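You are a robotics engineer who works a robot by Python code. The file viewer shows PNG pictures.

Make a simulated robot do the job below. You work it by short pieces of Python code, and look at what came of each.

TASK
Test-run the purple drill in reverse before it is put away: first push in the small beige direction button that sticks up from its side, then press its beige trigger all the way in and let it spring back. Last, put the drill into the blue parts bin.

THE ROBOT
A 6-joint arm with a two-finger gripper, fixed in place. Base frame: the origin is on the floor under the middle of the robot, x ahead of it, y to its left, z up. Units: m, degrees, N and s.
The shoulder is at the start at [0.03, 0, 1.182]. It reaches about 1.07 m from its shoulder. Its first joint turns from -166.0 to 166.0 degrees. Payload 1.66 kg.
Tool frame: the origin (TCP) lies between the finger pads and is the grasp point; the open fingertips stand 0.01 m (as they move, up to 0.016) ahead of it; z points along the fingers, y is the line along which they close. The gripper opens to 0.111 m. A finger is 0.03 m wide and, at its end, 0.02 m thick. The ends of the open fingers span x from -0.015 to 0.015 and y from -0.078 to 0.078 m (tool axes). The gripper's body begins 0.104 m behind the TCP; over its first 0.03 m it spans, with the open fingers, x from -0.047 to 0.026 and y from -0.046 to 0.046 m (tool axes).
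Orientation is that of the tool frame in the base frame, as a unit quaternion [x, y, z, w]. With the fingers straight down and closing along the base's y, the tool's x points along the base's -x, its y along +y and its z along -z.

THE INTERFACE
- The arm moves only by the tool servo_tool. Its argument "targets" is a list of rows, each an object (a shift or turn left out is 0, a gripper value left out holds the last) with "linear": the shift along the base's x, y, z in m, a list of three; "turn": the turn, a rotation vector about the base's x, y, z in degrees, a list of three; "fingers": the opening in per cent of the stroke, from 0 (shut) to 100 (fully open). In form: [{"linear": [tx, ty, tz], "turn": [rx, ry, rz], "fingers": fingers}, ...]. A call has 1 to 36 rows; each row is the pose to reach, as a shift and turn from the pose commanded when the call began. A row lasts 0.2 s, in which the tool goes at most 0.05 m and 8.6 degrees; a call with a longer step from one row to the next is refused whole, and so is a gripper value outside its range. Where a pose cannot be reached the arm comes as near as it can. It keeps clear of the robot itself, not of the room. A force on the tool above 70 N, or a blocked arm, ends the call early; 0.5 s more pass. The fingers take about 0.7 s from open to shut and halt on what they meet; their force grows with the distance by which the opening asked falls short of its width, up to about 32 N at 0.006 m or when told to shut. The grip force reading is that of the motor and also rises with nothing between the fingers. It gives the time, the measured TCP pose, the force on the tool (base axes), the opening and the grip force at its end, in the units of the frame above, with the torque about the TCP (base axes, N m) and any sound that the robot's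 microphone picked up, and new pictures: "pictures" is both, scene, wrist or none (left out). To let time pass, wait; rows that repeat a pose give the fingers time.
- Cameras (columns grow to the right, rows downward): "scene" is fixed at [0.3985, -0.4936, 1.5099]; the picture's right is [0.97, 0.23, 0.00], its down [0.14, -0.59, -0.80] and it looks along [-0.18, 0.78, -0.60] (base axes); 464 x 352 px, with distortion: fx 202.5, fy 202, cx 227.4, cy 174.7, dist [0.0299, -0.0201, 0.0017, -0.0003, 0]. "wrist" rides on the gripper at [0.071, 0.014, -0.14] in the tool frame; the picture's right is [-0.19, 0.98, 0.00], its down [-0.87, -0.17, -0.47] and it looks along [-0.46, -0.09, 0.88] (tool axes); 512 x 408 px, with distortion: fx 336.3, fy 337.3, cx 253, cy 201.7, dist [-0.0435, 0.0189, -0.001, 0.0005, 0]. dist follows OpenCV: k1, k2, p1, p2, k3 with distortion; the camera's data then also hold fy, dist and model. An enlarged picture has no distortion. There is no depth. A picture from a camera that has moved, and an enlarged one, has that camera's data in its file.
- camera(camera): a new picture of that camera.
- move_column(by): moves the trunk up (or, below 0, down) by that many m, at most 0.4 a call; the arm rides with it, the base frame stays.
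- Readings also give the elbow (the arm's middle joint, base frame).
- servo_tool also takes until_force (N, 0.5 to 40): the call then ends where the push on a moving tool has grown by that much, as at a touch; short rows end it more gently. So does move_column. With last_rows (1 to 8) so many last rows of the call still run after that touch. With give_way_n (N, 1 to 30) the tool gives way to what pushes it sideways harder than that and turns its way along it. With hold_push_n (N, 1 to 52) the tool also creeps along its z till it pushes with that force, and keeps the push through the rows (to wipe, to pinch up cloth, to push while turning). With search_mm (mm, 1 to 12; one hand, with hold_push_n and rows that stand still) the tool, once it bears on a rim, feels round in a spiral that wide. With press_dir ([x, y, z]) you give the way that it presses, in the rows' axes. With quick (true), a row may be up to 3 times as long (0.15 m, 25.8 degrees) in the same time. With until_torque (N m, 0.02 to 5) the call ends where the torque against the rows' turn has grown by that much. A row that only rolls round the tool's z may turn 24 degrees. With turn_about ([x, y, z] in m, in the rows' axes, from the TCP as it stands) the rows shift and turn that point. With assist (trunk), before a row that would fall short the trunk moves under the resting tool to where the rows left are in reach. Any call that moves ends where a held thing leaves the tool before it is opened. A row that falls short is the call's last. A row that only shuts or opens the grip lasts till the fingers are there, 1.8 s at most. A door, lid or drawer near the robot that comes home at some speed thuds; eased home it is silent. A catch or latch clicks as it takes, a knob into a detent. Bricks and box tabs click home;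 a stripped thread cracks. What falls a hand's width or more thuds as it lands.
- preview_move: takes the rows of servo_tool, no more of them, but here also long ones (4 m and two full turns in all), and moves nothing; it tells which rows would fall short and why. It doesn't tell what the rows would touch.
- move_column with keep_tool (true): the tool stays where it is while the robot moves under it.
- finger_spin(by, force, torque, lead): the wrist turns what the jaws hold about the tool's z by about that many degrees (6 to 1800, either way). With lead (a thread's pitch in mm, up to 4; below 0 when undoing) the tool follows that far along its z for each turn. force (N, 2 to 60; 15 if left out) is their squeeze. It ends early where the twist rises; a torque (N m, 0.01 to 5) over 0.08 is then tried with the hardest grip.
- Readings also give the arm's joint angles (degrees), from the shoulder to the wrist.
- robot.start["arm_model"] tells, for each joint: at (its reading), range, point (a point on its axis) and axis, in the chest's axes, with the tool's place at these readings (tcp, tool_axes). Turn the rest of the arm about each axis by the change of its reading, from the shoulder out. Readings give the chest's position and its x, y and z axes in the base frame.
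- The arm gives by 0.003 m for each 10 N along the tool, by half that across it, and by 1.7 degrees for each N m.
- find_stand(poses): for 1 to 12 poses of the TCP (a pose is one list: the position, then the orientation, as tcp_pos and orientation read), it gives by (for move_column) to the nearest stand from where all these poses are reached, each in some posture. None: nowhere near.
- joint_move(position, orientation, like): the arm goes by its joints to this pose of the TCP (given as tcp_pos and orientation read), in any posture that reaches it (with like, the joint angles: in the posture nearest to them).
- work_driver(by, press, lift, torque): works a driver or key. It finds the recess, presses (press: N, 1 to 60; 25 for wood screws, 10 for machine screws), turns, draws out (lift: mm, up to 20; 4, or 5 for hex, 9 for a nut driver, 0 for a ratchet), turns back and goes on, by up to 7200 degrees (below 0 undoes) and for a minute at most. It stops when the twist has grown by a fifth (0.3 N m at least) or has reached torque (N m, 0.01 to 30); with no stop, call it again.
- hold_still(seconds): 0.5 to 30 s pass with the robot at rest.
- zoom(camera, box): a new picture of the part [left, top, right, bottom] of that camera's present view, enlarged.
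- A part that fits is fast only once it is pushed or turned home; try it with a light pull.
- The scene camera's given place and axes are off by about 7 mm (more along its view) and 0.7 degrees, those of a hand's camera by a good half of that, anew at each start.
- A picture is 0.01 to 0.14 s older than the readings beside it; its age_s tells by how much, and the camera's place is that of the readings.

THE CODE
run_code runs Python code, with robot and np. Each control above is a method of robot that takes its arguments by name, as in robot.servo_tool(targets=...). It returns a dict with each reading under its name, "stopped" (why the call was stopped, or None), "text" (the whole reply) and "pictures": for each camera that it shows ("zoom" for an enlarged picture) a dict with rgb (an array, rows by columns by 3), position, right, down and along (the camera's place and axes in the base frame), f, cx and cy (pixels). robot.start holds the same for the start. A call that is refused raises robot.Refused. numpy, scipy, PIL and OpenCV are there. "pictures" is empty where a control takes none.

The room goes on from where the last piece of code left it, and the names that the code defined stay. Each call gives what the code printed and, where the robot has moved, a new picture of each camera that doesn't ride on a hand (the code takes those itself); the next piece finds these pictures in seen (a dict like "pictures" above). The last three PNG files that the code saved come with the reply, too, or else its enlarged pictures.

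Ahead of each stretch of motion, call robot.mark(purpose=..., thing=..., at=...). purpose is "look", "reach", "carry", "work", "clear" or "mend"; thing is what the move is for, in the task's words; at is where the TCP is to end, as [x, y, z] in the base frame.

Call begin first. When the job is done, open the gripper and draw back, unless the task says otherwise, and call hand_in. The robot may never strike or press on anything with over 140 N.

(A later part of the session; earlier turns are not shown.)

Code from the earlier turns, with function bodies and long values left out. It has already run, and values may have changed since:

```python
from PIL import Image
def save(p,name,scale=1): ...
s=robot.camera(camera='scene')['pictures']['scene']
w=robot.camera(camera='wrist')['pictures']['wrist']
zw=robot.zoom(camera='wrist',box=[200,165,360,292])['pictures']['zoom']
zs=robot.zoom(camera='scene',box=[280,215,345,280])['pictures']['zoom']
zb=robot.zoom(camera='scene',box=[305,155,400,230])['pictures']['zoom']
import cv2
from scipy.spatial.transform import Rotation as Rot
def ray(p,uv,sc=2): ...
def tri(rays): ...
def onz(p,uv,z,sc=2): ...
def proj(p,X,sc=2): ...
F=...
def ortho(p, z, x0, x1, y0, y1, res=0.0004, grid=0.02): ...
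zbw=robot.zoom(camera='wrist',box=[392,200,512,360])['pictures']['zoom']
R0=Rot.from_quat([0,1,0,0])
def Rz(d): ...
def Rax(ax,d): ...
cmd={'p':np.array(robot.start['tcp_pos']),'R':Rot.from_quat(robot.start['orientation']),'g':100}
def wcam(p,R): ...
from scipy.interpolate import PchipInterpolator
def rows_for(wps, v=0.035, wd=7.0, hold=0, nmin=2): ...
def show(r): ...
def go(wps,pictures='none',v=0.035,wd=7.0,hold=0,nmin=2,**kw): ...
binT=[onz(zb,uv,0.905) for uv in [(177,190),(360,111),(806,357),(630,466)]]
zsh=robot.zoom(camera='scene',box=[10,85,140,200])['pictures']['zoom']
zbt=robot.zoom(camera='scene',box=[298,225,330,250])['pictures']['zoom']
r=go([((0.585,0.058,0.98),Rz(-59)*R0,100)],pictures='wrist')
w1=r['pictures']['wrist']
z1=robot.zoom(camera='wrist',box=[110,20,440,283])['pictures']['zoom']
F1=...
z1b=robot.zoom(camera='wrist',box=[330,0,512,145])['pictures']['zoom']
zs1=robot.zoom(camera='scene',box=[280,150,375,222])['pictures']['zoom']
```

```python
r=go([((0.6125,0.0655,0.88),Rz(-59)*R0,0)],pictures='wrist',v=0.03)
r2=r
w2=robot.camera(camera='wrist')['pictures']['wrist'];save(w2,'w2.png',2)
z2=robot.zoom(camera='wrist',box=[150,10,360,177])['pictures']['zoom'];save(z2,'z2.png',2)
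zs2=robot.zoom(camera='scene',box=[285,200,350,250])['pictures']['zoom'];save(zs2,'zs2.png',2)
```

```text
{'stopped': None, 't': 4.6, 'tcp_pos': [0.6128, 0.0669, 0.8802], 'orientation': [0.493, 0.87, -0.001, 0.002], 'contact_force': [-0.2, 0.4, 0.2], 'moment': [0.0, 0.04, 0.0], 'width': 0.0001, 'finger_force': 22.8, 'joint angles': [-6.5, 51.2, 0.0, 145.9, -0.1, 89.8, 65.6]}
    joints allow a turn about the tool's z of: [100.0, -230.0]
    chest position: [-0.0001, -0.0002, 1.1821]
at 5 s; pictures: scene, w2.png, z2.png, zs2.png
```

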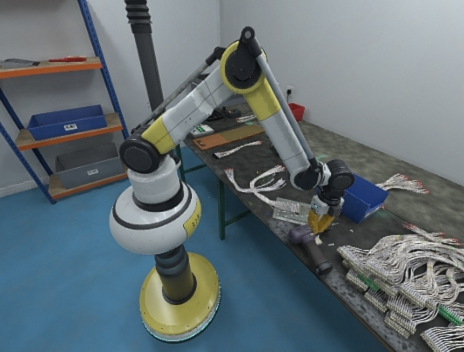

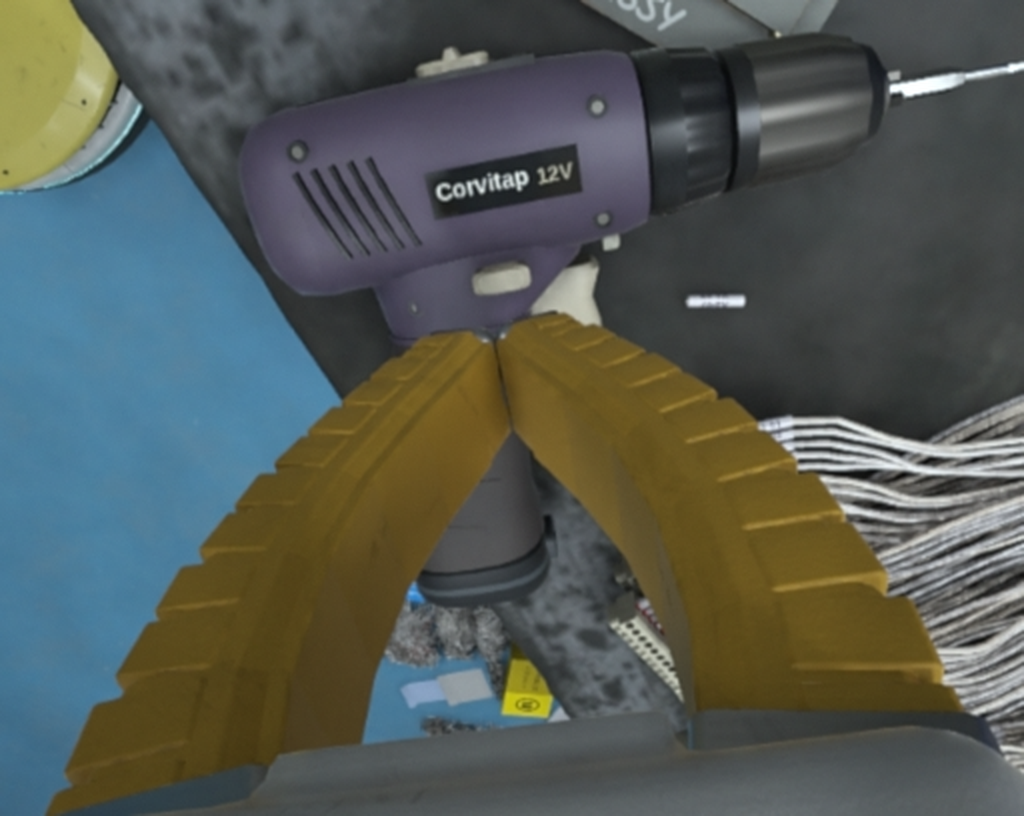

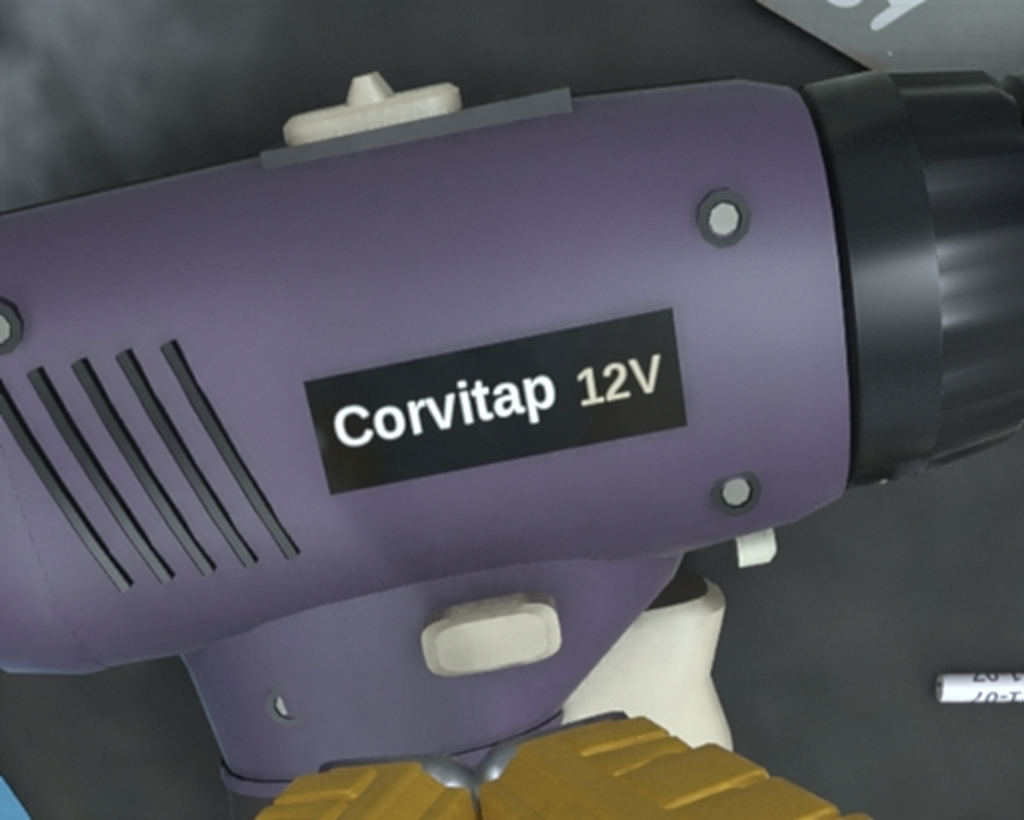

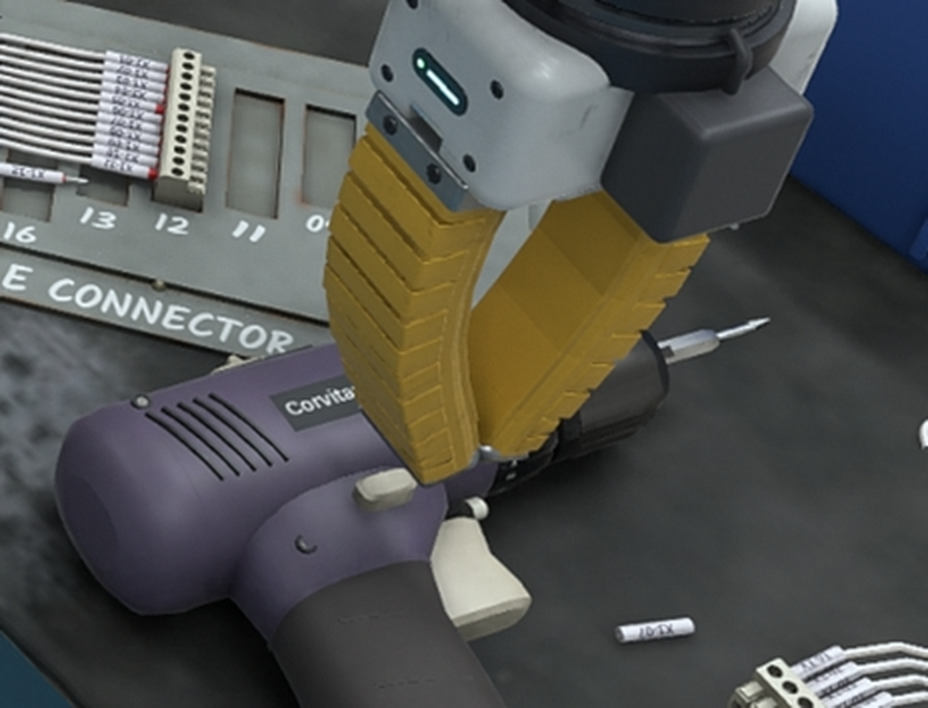

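```python
z2f=robot.zoom(camera='wrist',box=[200,125,300,205])['pictures']['zoom'];save(z2f,'z2f.png',2)
zs2f=robot.zoom(camera='scene',box=[302,220,336,246])['pictures']['zoom'];save(zs2f,'zs2f.png',2)
def tool(r,X): return Rot.from_quat(r['orientation']).inv().apply(np.array(X)-r['tcp_pos'])
F2={'A':(w2,(297,151)),'B':(z2,(723,218)),'C':(z2,(736,491)),'D':(z2,(281,705)),'btn':(z2,(491,639)),'ferr':(w2,(716,301))}
for k,(p,uv) in F2.items():
    X,e=tri([ray(zw,F[k][0]),ray(p,uv)]);X2,e2=tri([ray(zs,F[k][1]),ray(p,uv)]);X3,e3=tri([ray(*F1[k]),ray(p,uv)])
    print(k,X,np.round(e[0],4),'| scene+w2',X2,np.round(e2[0],4),'| w1+w2',X3,np.round(e3[0],4))
```

```text
A [0.541  0.0884 0.8239] 0.0001 | scene+w2 [0.5425 0.0902 0.8311] 0.0002 | w1+w2 [0.5425 0.0902 0.8309] 0.0001
B [0.6157 0.1272 0.821 ] 0.0 | scene+w2 [0.6142 0.1275 0.835 ] 0.0006 | w1+w2 [0.6142 0.1277 0.8286] 0.0004
C [0.6296 0.0995 0.8202] 0.0 | scene+w2 [0.6282 0.1013 0.8324] 0.0012 | w1+w2 [0.6268 0.1015 0.8321] 0.0002
D [0.5848 0.0528 0.8176] 0.0001 | scene+w2 [0.5858 0.0555 0.8251] 0.0009 | w1+w2 [0.5844 0.0562 0.8256] 0.0006
btn [0.6074 0.0723 0.8217] 0.0004 | scene+w2 [0.6071 0.0755 0.8339] 0.0009 | w1+w2 [0.6061 0.0755 0.8326] 0.0003
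ferr [0.6945 0.0777 0.7708] 0.0003 | scene+w2 [0.6915 0.0803 0.7845] 0.0024 | w1+w2 [0.6876 0.081  0.787 ] 0.0001
at 5 s; pictures: z2f.png, zs2f.png
```

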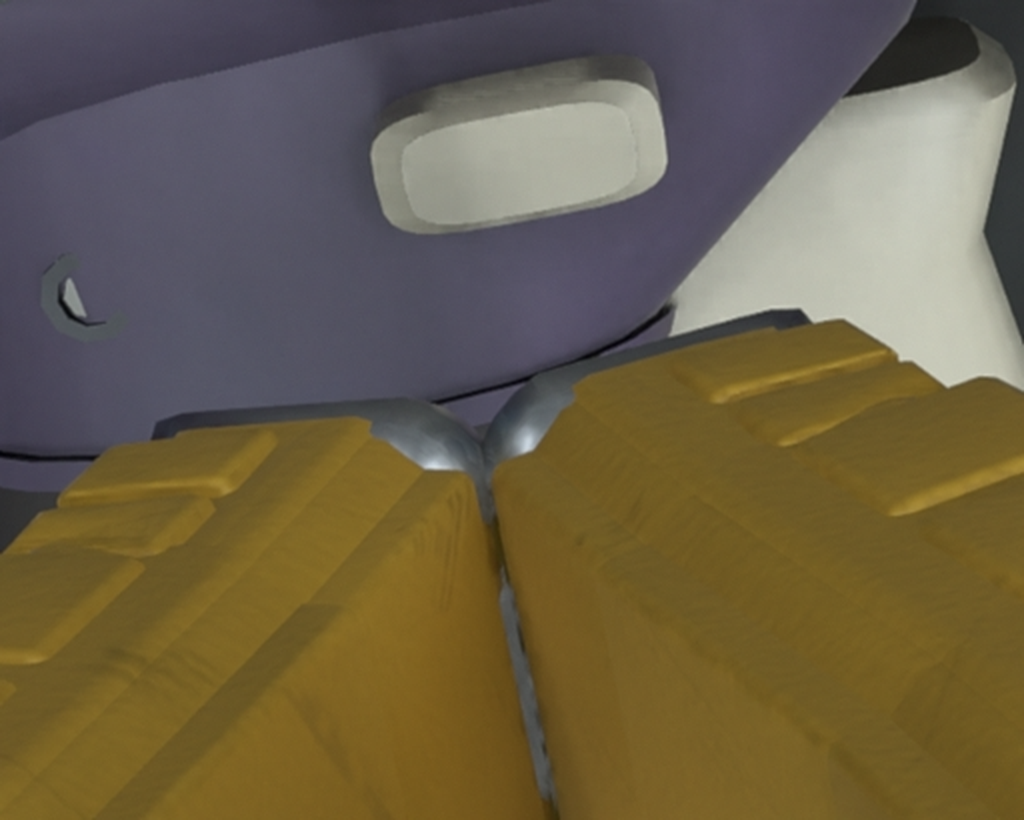

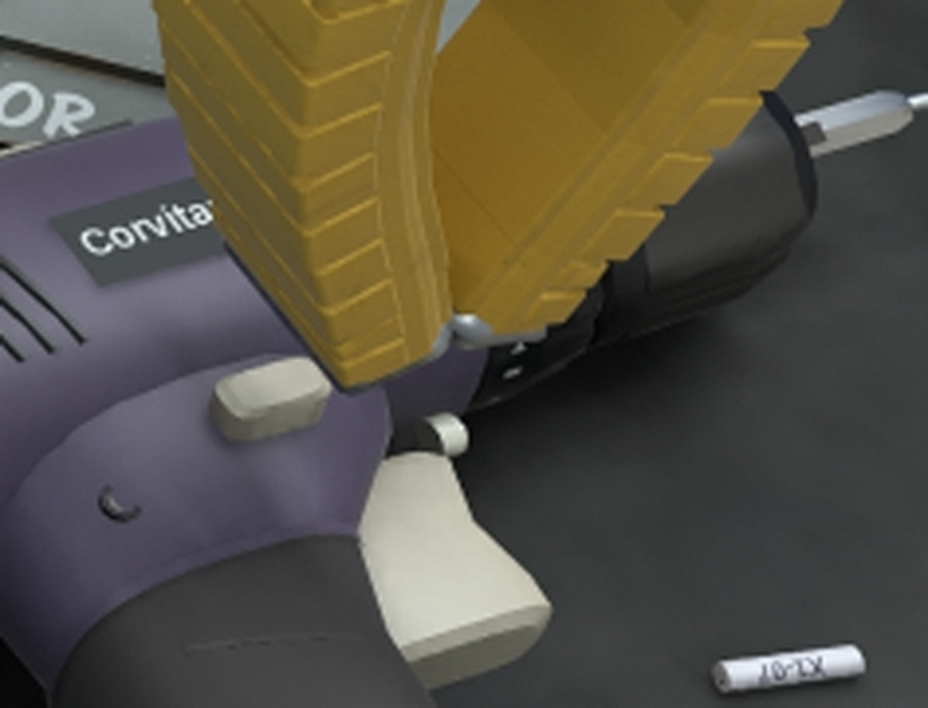

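```python
from scipy.optimize import least_squares
OBS={}
def add(k,view,p,uv): OBS.setdefault(k,[]).append((view,p,uv))
for k,(a,b) in F.items():
    if k in('btn','trig','ring','D'): continue
    add(k,'w0',zw,a);add(k,'s',zs,b)
    if k in F1: add(k,'w1',*F1[k])
    if k in F2: add(k,'w2',*F2[k])
add('btn','w0',zw,(552,431));add('btn','s',zbt,(410,256));add('btn','w1',z1,(541,266));add('btn','w2',z2f,(520,163))
add('D','s',zbt,(242,380));add('D','w2',z2f,(82,297));add('D','w0',zw,(467,368))
add('trig','w0',zw,(518,517));add('trig','s',zbt,(696,488));add('trig','w1',z1,(643,341))
for i,(a,b,c,d) in enumerate(zip([(616,335),(707,431),(673,457),(582,364)],[(470,150),(626,120),(630,168),(477,198)],[(304,382),(672,309),(687,425),(331,494)],[(174,87),(430,14),(477,82),(224,157)])):
    add('L%d'%i,'w0',zw,a);add('L%d'%i,'w1',z1,b);add('L%d'%i,'w2',z2,c);add('L%d'%i,'s',zbt,d)
add('binc','w0',zbw,(864,288));add('binc','s',zb,(178,190))
add('riv2','w0',zw,(856,463));add('riv2','w1',z1b,(284,119));add('riv2','w2',w2,(776,34))
add('hole','w0',zw,(486,690));add('hole','s',zs,(760,354));add('hole','w1',z1,(779,464))
TOBS=[('w2',z2f,(160,420),r2,(1,-1)),('w2',z2f,(800,309),r2,(1,1)),('s',zs2f,(224,246),r2,(1,-1)),('s',zs2f,(347,392),r2,(-1,-1)),('s',zs2f,(545,336),r2,(-1,1))]
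def corr(p,e,e2=None):
    M=np.c_[p['right'],p['down'],p['along']]
    if e2 is not None: e=e+e2
    M2=M@Rot.from_rotvec(e[3:]).as_matrix()
    q=dict(p);q.update(position=p['position']+M@e[:3],right=M2[:,0],down=M2[:,1],along=M2[:,2]);return q
def BA(extra=None):
    global CAL,PT,FC
    keys=list(OBS);views=sorted({o[0] for k in keys for o in OBS[k]}-{'s'})
    X0=np.concatenate([tri([ray(p,uv) for v,p,uv in OBS[k]])[0] for k in keys])
    n0=15+6*len(views)
    def cam(x,v,p):
        if v=='s': return corr(p,x[:6])
        i=views.index(v);return corr(p,x[6:12],x[15+6*i:21+6*i])
    def res(x):
        out=[x[:6]/[.005,.005,.009,.009,.009,.009],x[6:12]/[.003,.003,.004,.005,.005,.005],(x[12:15]-[.014,.018,.015])/[.001,.004,.002]]
        for i in range(len(views)): out.append(x[15+6*i:21+6*i]/([.0004]*3+[.002]*3))
        for j,k in enumerate(keys):
            for v,p,uv in OBS[k]: out.append((proj(cam(x,v,p),x[n0+3*j:n0+3*j+3])-uv)/(max(1.5,p['f']*2*0.0008)))
        for v,p,uv,rr,sg in TOBS:
            X=Rot.from_quat(rr['orientation']).apply(x[12:15]*[sg[0],sg[1],1])+rr['tcp_pos']
            out.append((proj(cam(x,v,p),X)-uv)/(p['f']*2*0.0007/np.linalg.norm(X-p['position'])))
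        if extra: out.append(extra({k:x[n0+3*j:n0+3*j+3] for j,k in enumerate(keys)},x[12:15]))
        return np.concatenate(out)
    x0=np.r_[np.zeros(12),.014,.018,.015,np.zeros(6*len(views)),X0]
    so=least_squares(res,x0,x_scale=0.005)
    x=so.x;sd=np.sqrt(np.diag(np.linalg.inv(so.jac.T@so.jac)))
    CAL={'s':x[:6],'w':x[6:12]};FC=x[12:15]
    for i,v in enumerate(views): CAL[v]=x[6:12]+x[15+6*i:21+6*i]
    PT={k:x[n0+3*j:n0+3*j+3] for j,k in enumerate(keys)}
    print('cost',so.cost,len(so.fun));print(CAL,FC)
    for j,k in enumerate(keys): print(k,PT[k],sd[n0+3*j:n0+3*j+3])
BA()
print('button in tool',tool(r2,PT['btn']))
```

```text
cost 23.645974861514443 153
{'s': array([0.0031, 0.003 , 0.0136, 0.0011, 0.003 , 0.0074]), 'w': array([ 0.0012, -0.0028, -0.0032, -0.0072,  0.0043, -0.0006]), 'w0': array([ 0.0013, -0.0027, -0.0032, -0.0095,  0.005 , -0.0009]), 'w1': array([ 0.001 , -0.0028, -0.0035, -0.0068,  0.0042, -0.0011]), 'w2': array([ 0.0013, -0.0031, -0.0028, -0.0066,  0.0044,  0.0002])} [0.0135 0.016  0.0143]
A [0.543  0.0923 0.8274] [0.0005 0.0006 0.002 ]
B [0.6157 0.1308 0.8283] [0.0005 0.0006 0.0021]
C [0.6295 0.1039 0.8272] [0.0005 0.0005 0.0021]
tip [0.7344 0.1851 0.8057] [0.0012 0.001  0.0026]
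ferr [0.6927 0.0825 0.7808] [0.0007 0.0006 0.0023]
rivet [0.5596 0.1796 0.7835] [0.0009 0.0009 0.0025]
btn [0.6081 0.0771 0.8293] [0.0004 0.0005 0.002 ]
D [0.5866 0.0574 0.8218] [0.0004 0.0005 0.002 ]
trig [0.6497 0.0635 0.8086] [0.0006 0.0006 0.0022]
L0 [0.5777 0.0991 0.8315] [0.0004 0.0005 0.002 ]
L1 [0.6138 0.1204 0.8312] [0.0004 0.0005 0.0021]
L2 [0.6201 0.1096 0.8316] [0.0004 0.0005 0.0021]
L3 [0.5842 0.0883 0.8321] [0.0004 0.0005 0.002 ]
binc [0.6652 0.3858 0.903 ] [0.002  0.002  0.0031]
riv2 [0.6667 0.1681 0.7847] [0.0009 0.0008 0.0028]
hole [0.7047 0.0447 0.8199] [0.0007 0.0006 0.0022]
button in tool [0.0114 0.0012 0.0509]
at 5 s; pictures: none, as the robot has not moved
```

```python
th=np.radians(30.5);A_=np.array([np.cos(th),np.sin(th),0]);B_=np.array([np.sin(th),-np.cos(th),0]);Z_=np.array([0,0,1.])
O_=PT['btn']*[1,1,0]
def D(a,b,z): return O_+a*A_+b*B_+z*Z_
def toD(X): X=np.array(X)-O_;return np.array([X@A_,X@B_,X[2]])
Rb=Rz(-59.5)*R0
robot.mark(purpose='reach',thing='beige direction button of the purple drill',at=list(D(0.016,0.0115,0.851)))
r=go([(D(0.016,0.012,0.851),Rb,0)],v=0.02)
print(toD(r['tcp_pos']),tool(r,PT['btn']))
r3=r
z3=robot.zoom(camera='wrist',box=[170,105,310,217])['pictures']['zoom'];save(z3,'z3.png',2)
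zs3=robot.zoom(camera='scene',box=[298,222,334,250])['pictures']['zoom'];save(zs3,'zs3.png',2)
print(proj(corr(z3,CAL['w']),PT['btn']))
```

```text
{'stopped': None, 't': 5.8, 'tcp_pos': [0.628, 0.0742, 0.8509], 'orientation': [0.498, 0.867, -0.001, 0.002], 'contact_force': [-0.4, -0.9, -0.2], 'moment': [0.04, -0.02, 0.01], 'width': 0.0001, 'finger_force': 22.3, 'joint angles': [-7.2, 56.5, 0.0, 146.5, -0.2, 89.9, 66.8]}
    joints allow a turn about the tool's z of: [100.0, -230.0]
    chest position: [-0.0, -0.0003, 1.1821]
[0.0157 0.0126 0.8509] [ 0.0126 -0.0157  0.0215]
[327.5062 439.6329]
at 6 s; pictures: scene, z3.png, zs3.png
```

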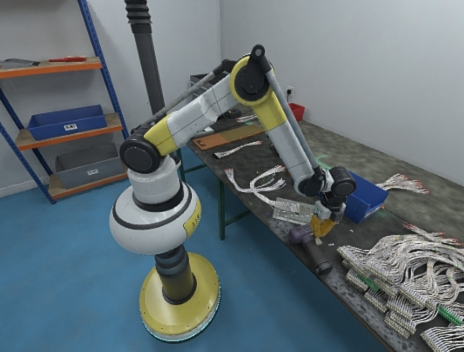

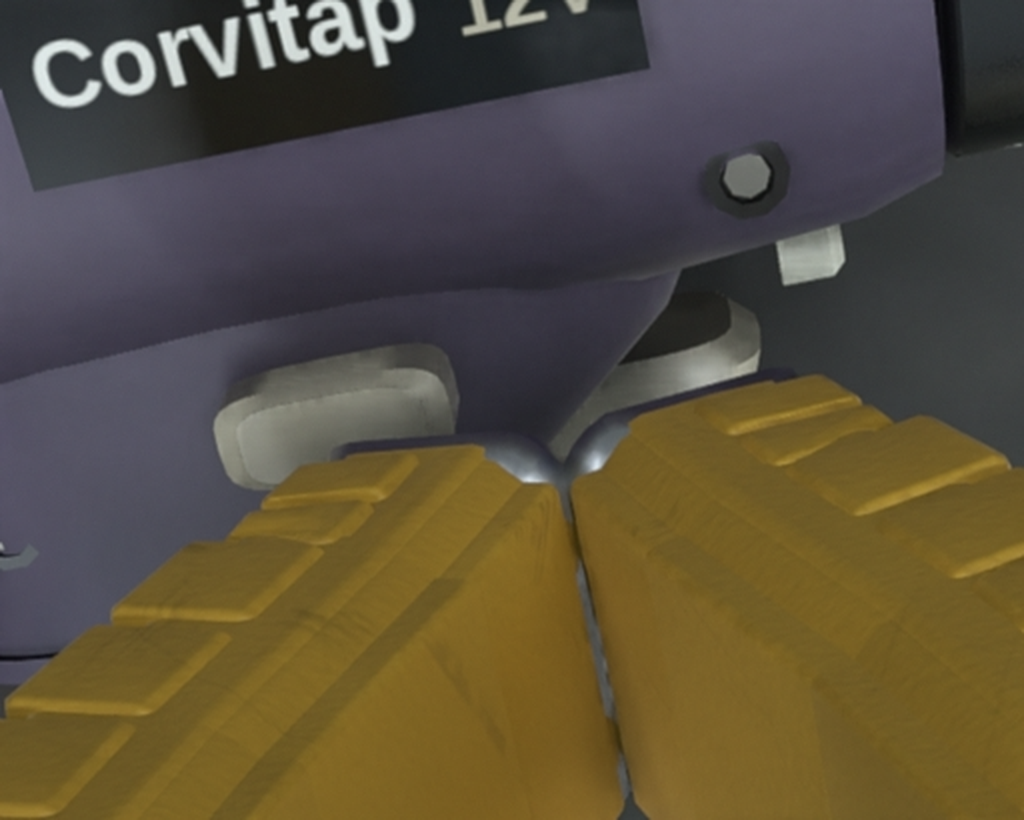

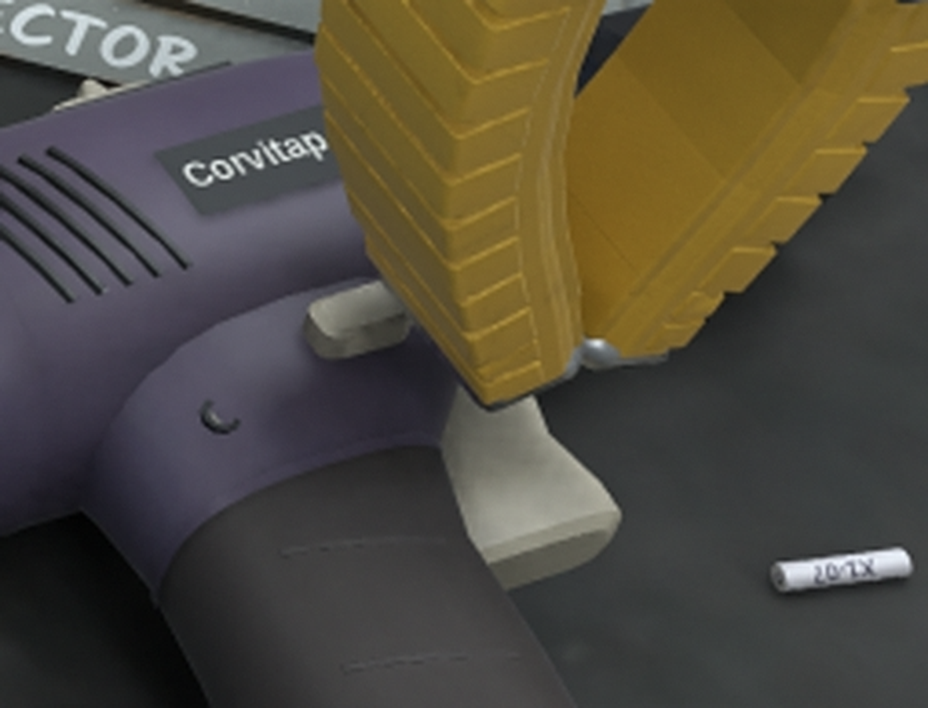

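```python
robot.mark(purpose='work',thing='beige direction button of the purple drill',at=list(D(0.0155,0.0105,0.837)))
r=go([(D(0.0155,0.0105,0.846),Rb,0),(D(0.0155,0.0105,0.830),Rb,0)],v=0.002,until_force=12)
print(toD(r['tcp_pos']),tool(r,PT['btn']))
r4=r
z4=robot.zoom(camera='wrist',box=[170,105,310,217])['pictures']['zoom'];save(z4,'z4.png',2)
zs4=robot.zoom(camera='scene',box=[298,222,334,250])['pictures']['zoom'];save(zs4,'zs4.png',2)
print(proj(corr(z4,CAL['w']),PT['btn']))
```

```text
{'stopped': "stopped in row 13: the force on the tool changed by as much as was asked; the commanded pose now lies on the row's line, as far along as the tool got", 't': 9.0, 'tcp_pos': [0.6263, 0.0761, 0.8368], 'orientation': [0.497, 0.868, -0.003, -0.001], 'contact_force': [-1.9, -0.4, 6.1], 'moment': [0.01, 0.09, -0.01], 'width': 0.0001, 'finger_force': 23.2, 'joint angles': [-7.3, 58.3, 0.0, 147.6, -0.1, 90.3, 66.9]}
    joints allow a turn about the tool's z of: [100.0, -240.0]
    chest position: [-0.0006, -0.0004, 1.1821]
    heard: click
    stopped in row 13: the force on the tool changed by as much as was asked; the commanded pose now lies on the row's line, as far along as the tool got
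[0.0152 0.0101 0.8368] [ 0.0101 -0.0151  0.0076]
[341.7548 550.2991]
at 9 s; pictures: scene, z4.png, zs4.png
```

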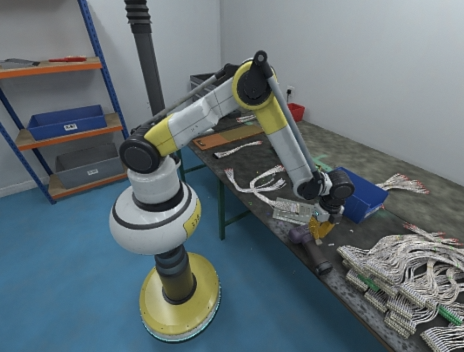

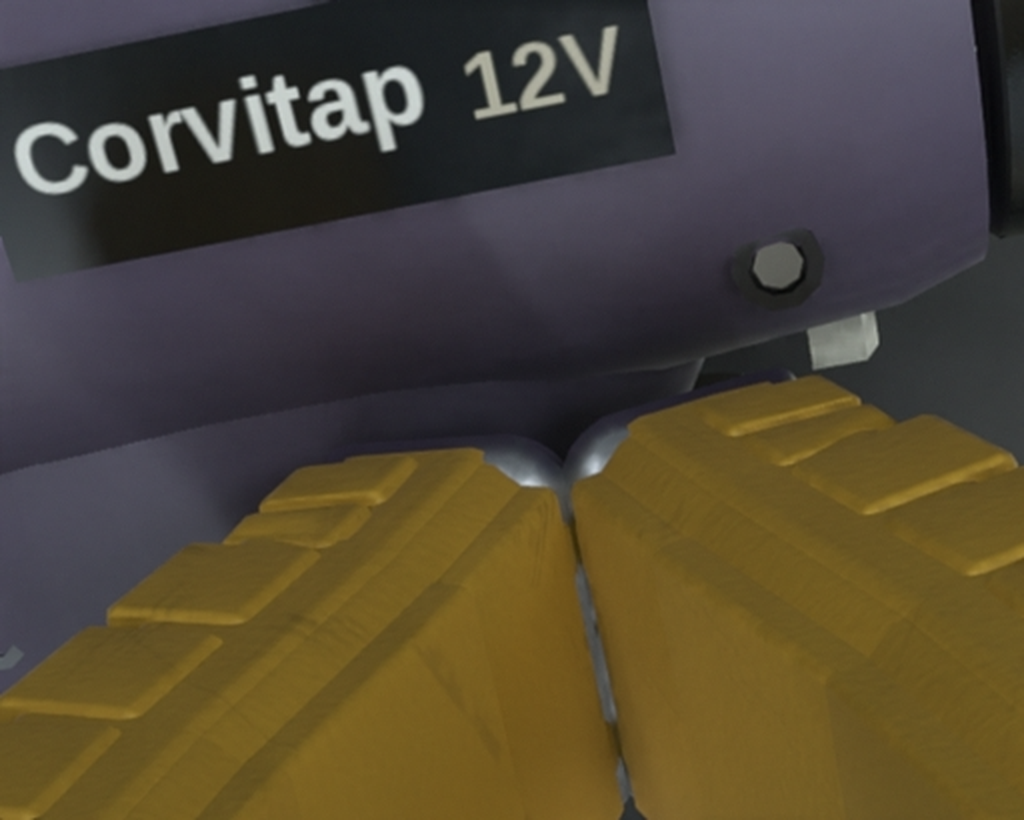

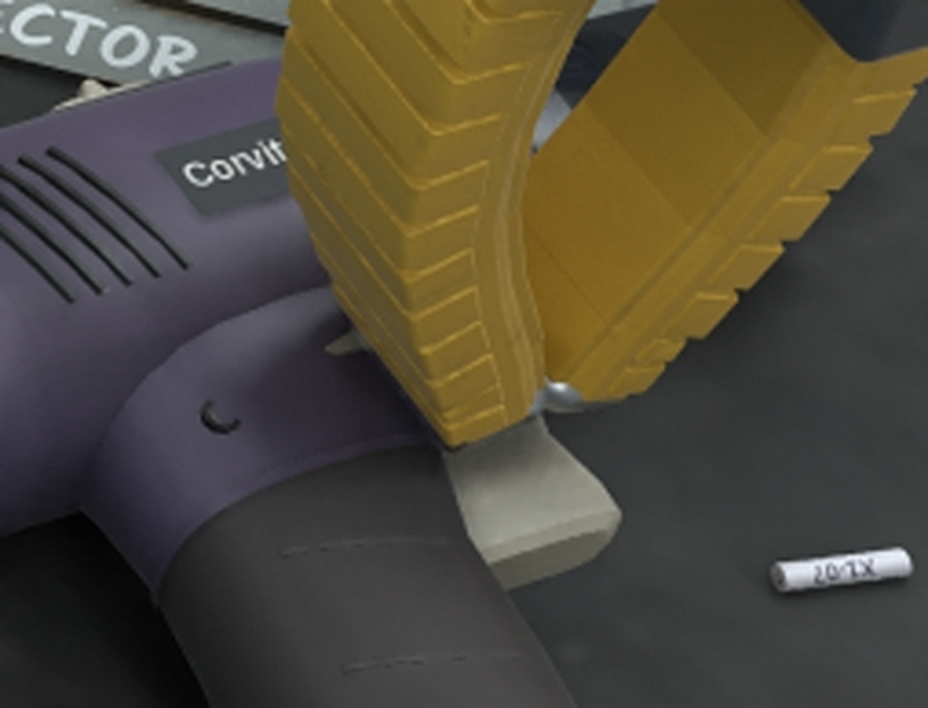

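```python
def orthoF(p,O,U,V,u0,u1,v0,v1,res=0.0003,grid=0.02):
    us=np.arange(u0,u1,res);vs=np.arange(v0,v1,res)
    UU,VV=np.meshgrid(us,vs);P=O+UU[...,None]*U+VV[...,None]*V-p['position']
    c=np.stack([P@p['right'],P@p['down'],P@p['along']],-1)
    x=c[...,0]/c[...,2];y=c[...,1]/c[...,2]
    if 'dist' in p:
        k1,k2,p1,p2,k3=p['dist'];r2_=x*x+y*y;f=1+k1*r2_+k2*r2_*r2_
        x,y=x*f+2*p1*x*y+p2*(r2_+2*x*x),y*f+p1*(r2_+2*y*y)+2*p2*x*y
    u=x*p['f']+p['cx'];v=y*p.get('fy',p['f'])+p['cy']
    im=cv2.remap(p['rgb'].astype(np.uint8),u.astype(np.float32),v.astype(np.float32),cv2.INTER_CUBIC)
    im=(255*(im/255.)**0.7).astype(np.uint8);ov=im.copy()
    for g in np.arange(np.ceil(u0/grid)*grid,u1,grid):
        i=int(round((g-u0)/res));cv2.line(ov,(i,0),(i,im.shape[0]),(255,255,0),1)
        for q in (im,ov): cv2.putText(q,'%d'%round(g*1000),(i+2,12),0,.4,(255,255,255))
    for g in np.arange(np.ceil(v0/grid)*grid,v1,grid):
        i=int(round((g-v0)/res));cv2.line(ov,(0,i),(im.shape[1],i),(255,255,0),1)
        for q in (im,ov): cv2.putText(q,'%d'%round(g*1000),(2,i-2),0,.4,(255,255,255))
    return cv2.addWeighted(im,.75,ov,.25,0)
Image.fromarray(orthoF(corr(z1,CAL['w1']),D(0,0,0.804),A_,B_,-0.10,0.12,-0.08,0.16,0.00025,0.01)).save('o1.png')
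Image.fromarray(orthoF(corr(zw,CAL['w0']),D(0,0,0.804),A_,B_,-0.10,0.18,-0.08,0.16,0.00028,0.01)).save('o2.png')
for k in PT: print(k,toD(PT[k]))
```

```text
A [-0.0484 -0.0462  0.8274]
B [ 0.0338 -0.0425  0.8283]
C [ 0.032  -0.0122  0.8272]
tip [ 0.1636 -0.029   0.8057]
ferr [0.0756 0.0383 0.7808]
rivet [ 0.0102 -0.1129  0.7835]
btn [0.     0.     0.8293]
D [-0.0286  0.0061  0.8218]
trig [0.0289 0.0328 0.8086]
L0 [-0.015  -0.0344  0.8315]
L1 [ 0.0269 -0.0344  0.8312]
L2 [ 0.0269 -0.0219  0.8316]
L3 [-0.0149 -0.0218  0.8321]
binc [ 0.2058 -0.237   0.903 ]
riv2 [ 0.0966 -0.0487  0.7847]
hole [0.0668 0.0769 0.8199]
at 9 s; pictures: o1.png, o2.png
```

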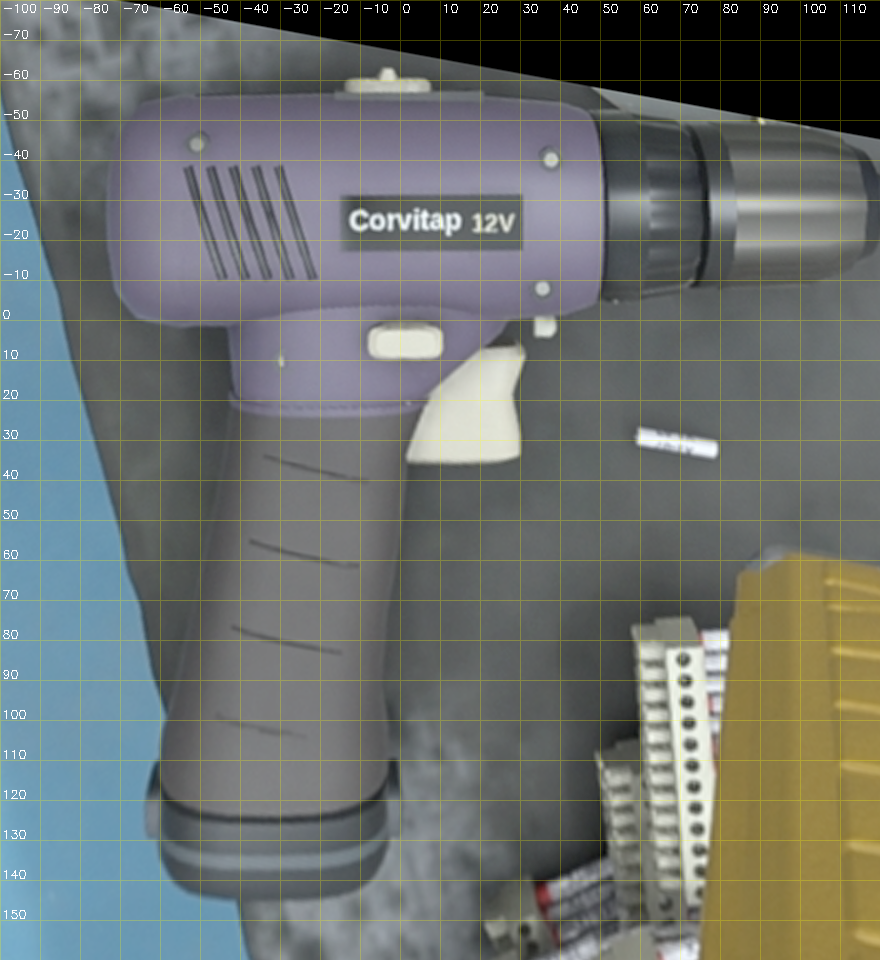

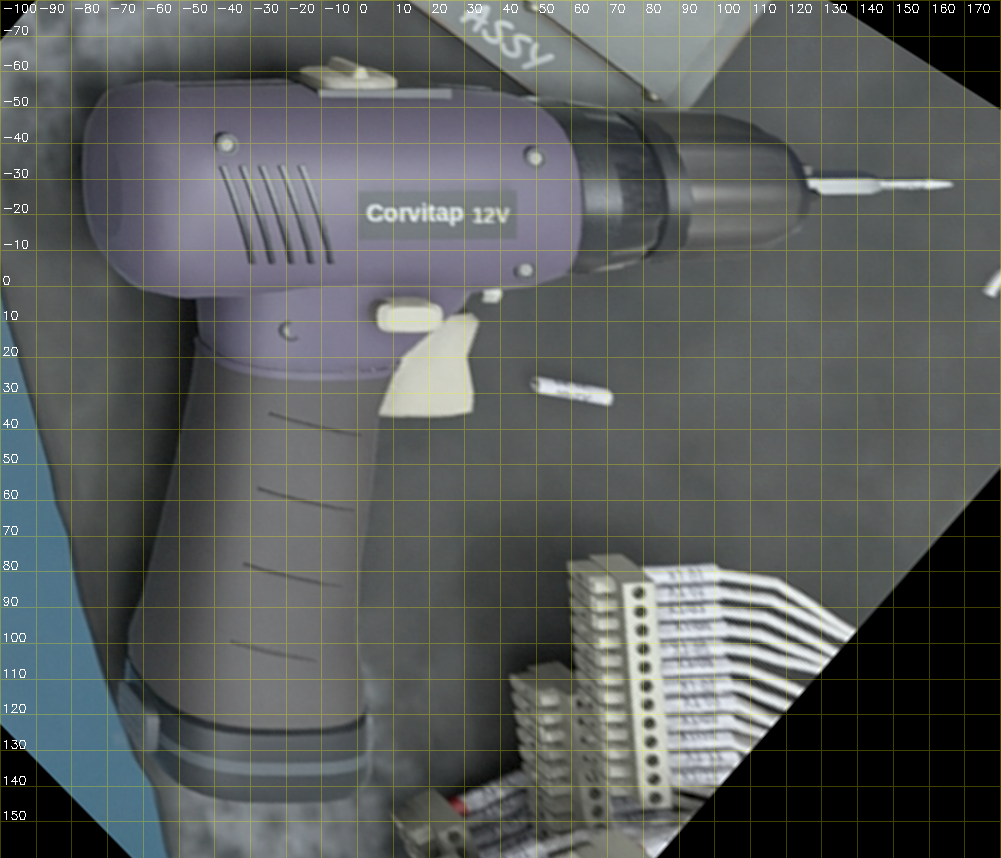

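```python
robot.mark(purpose='reach',thing='beige trigger of the purple drill',at=list(D(-0.009,0.025,0.803)))
r=go([(D(0.012,0.013,0.855),Rb,0),(D(-0.009,0.025,0.862),Rb,100)],v=0.010,pictures='wrist')
print(toD(r['tcp_pos']))
r5=r
w5=robot.camera(camera='wrist')['pictures']['wrist'];save(w5,'w5.png',2)
z5=robot.zoom(camera='wrist',box=[170,50,380,217])['pictures']['zoom'];save(z5,'z5.png',2)
zs5=robot.zoom(camera='scene',box=[285,205,350,255])['pictures']['zoom'];save(zs5,'zs5.png',2)
```

```text
{'stopped': None, 't': 10.7, 'tcp_pos': [0.6138, 0.0501, 0.8609], 'orientation': [0.497, 0.868, 0.004, 0.002], 'contact_force': [0.0, -1.0, -0.3], 'moment': [0.02, -0.01, 0.01], 'width': 0.1103, 'finger_force': 0.0, 'joint angles': [-4.9, 53.6, 0.0, 148.0, 0.2, 89.5, 64.4]}
    joints allow a turn about the tool's z of: [100.0, -230.0]
    chest position: [-0.0002, -0.0003, 1.1821]
[-0.0088  0.0262  0.8609]
at 11 s; pictures: scene, w5.png, z5.png, zs5.png
```

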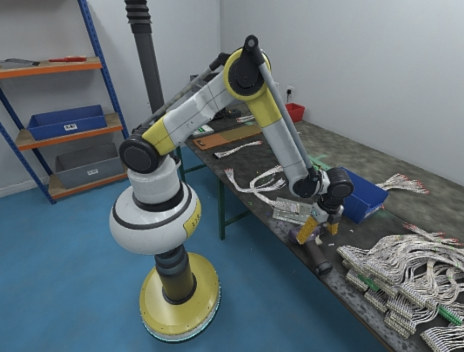

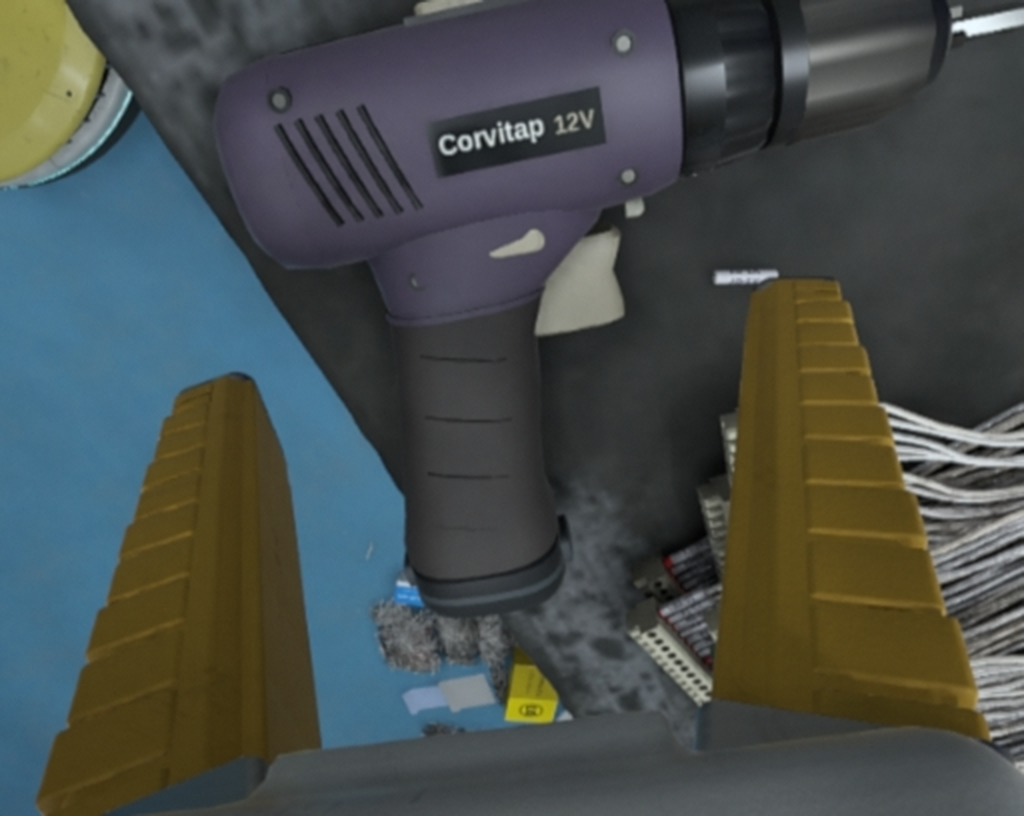

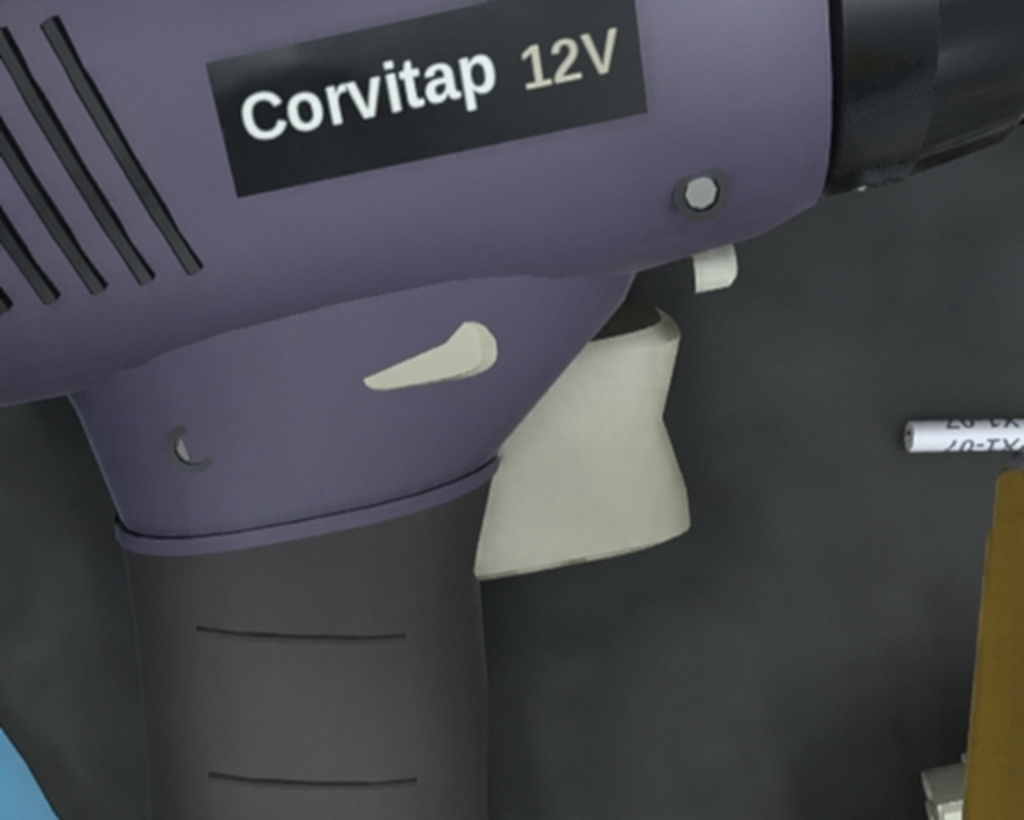

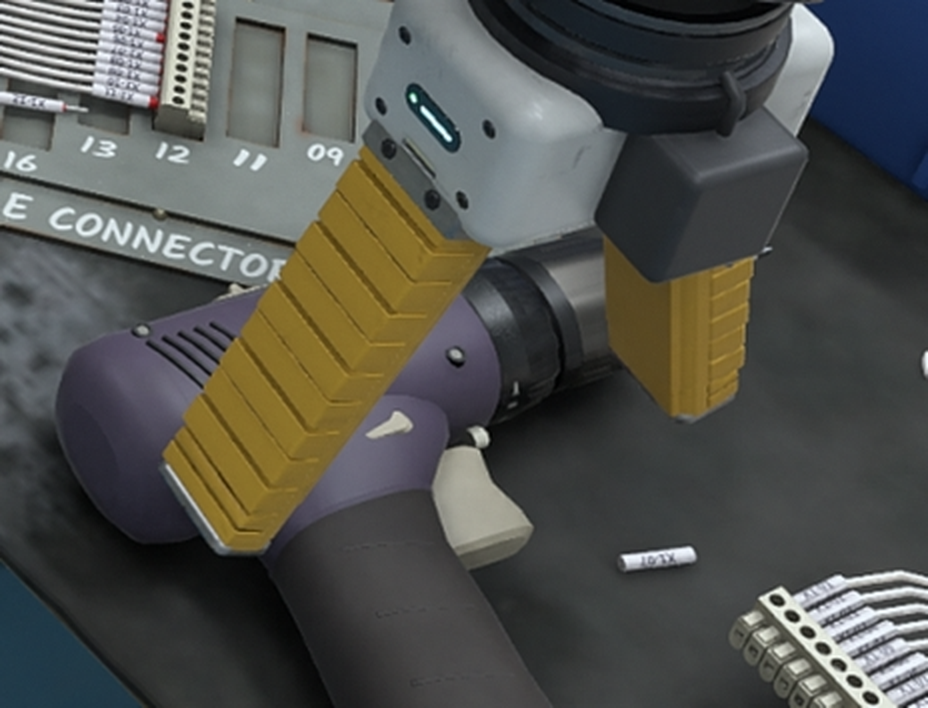

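```python
r=go([(D(-0.009,0.025,0.801),Rb,100)],v=0.014)
print(toD(r['tcp_pos']))
r6=r
w6=robot.camera(camera='wrist')['pictures']['wrist'];save(w6,'w6.png',2)
z6=robot.zoom(camera='wrist',box=[130,60,420,290])['pictures']['zoom']
zs6=robot.zoom(camera='scene',box=[280,215,345,280])['pictures']['zoom'];save(zs6,'zs6.png',2)
```

```text
{'stopped': None, 't': 12.4, 'tcp_pos': [0.614, 0.0513, 0.7998], 'orientation': [0.497, 0.868, 0.004, 0.002], 'contact_force': [0.2, 0.0, -0.2], 'moment': [0.01, 0.03, 0.01], 'width': 0.1103, 'finger_force': 0.1, 'joint angles': [-4.9, 61.8, 0.0, 153.6, 0.2, 89.5, 64.5]}
    joints allow a turn about the tool's z of: [100.0, -230.0]
    chest position: [-0.0001, -0.0002, 1.1821]
[-0.008   0.0252  0.7998]
at 12 s; pictures: scene, w6.png, zs6.png
```

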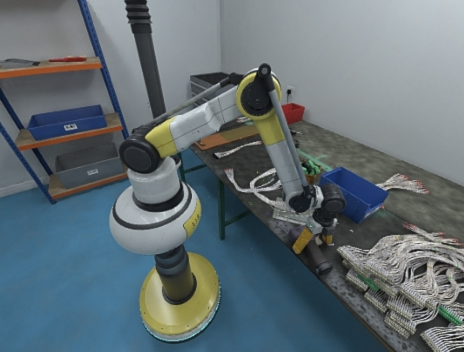

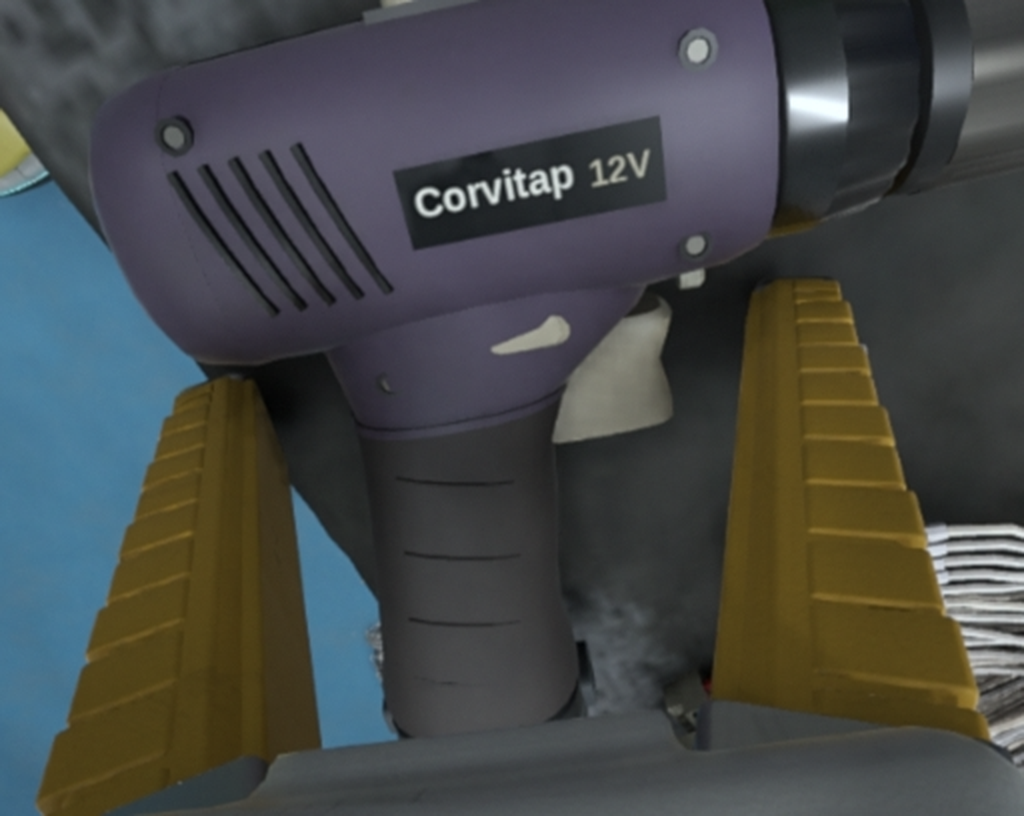

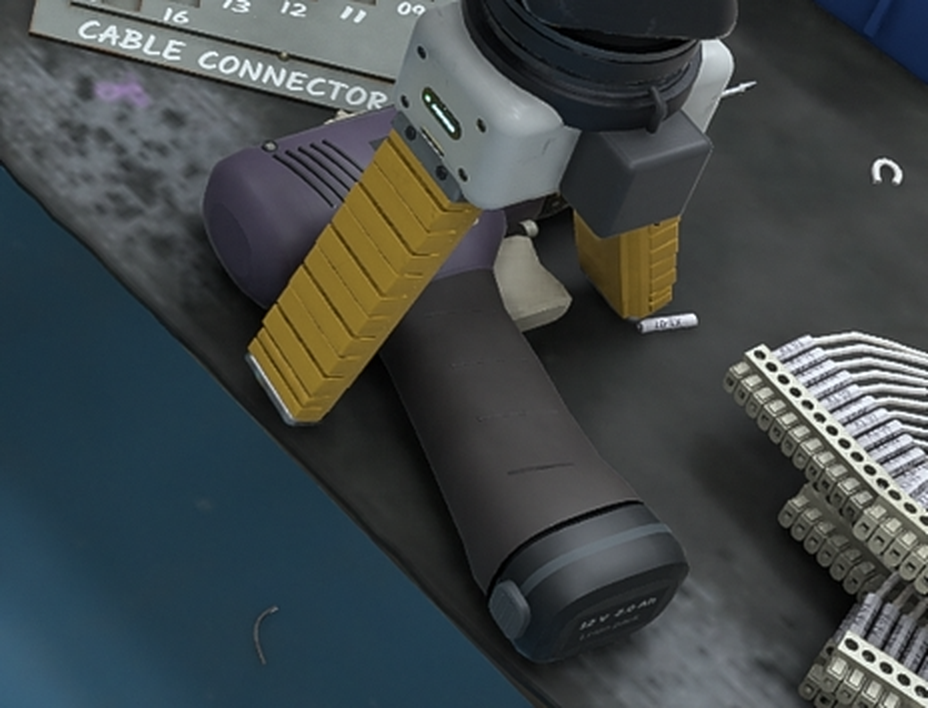

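```python
robot.mark(purpose='work',thing='beige trigger of the purple drill',at=list(D(-0.010,0.025,0.801)))
sh=list(-0.001*A_)
r=robot.servo_tool(targets=[dict(fingers=72),dict(fingers=58,linear=sh),dict(fingers=30,linear=sh),dict(fingers=30,linear=sh)],pictures='wrist');show(r)
cmd['p']=cmd['p']+np.array(sh);cmd['g']=30
r7=r
w7=robot.camera(camera='wrist')['pictures']['wrist'];save(w7,'w7.png',2)
zs7=robot.zoom(camera='scene',box=[280,215,345,280])['pictures']['zoom'];save(zs7,'zs7.png',2)
```

```text
{'stopped': None, 't': 14.0, 'tcp_pos': [0.6131, 0.0498, 0.798], 'orientation': [0.496, 0.868, 0.003, 0.002], 'contact_force': [-3.0, 0.0, -1.1], 'moment': [0.01, -0.08, 0.03], 'width': 0.0663, 'finger_force': 29.5, 'joint angles': [-4.9, 61.8, 0.0, 153.8, 0.1, 89.6, 64.3]}
    mean force: [-3.02, 0.0, 0.22]
    joints allow a turn about the tool's z of: [100.0, -230.0]
    chest position: [-0.0002, -0.0003, 1.1821]
    heard: click
at 15 s; pictures: scene, w7.png, zs7.png
```

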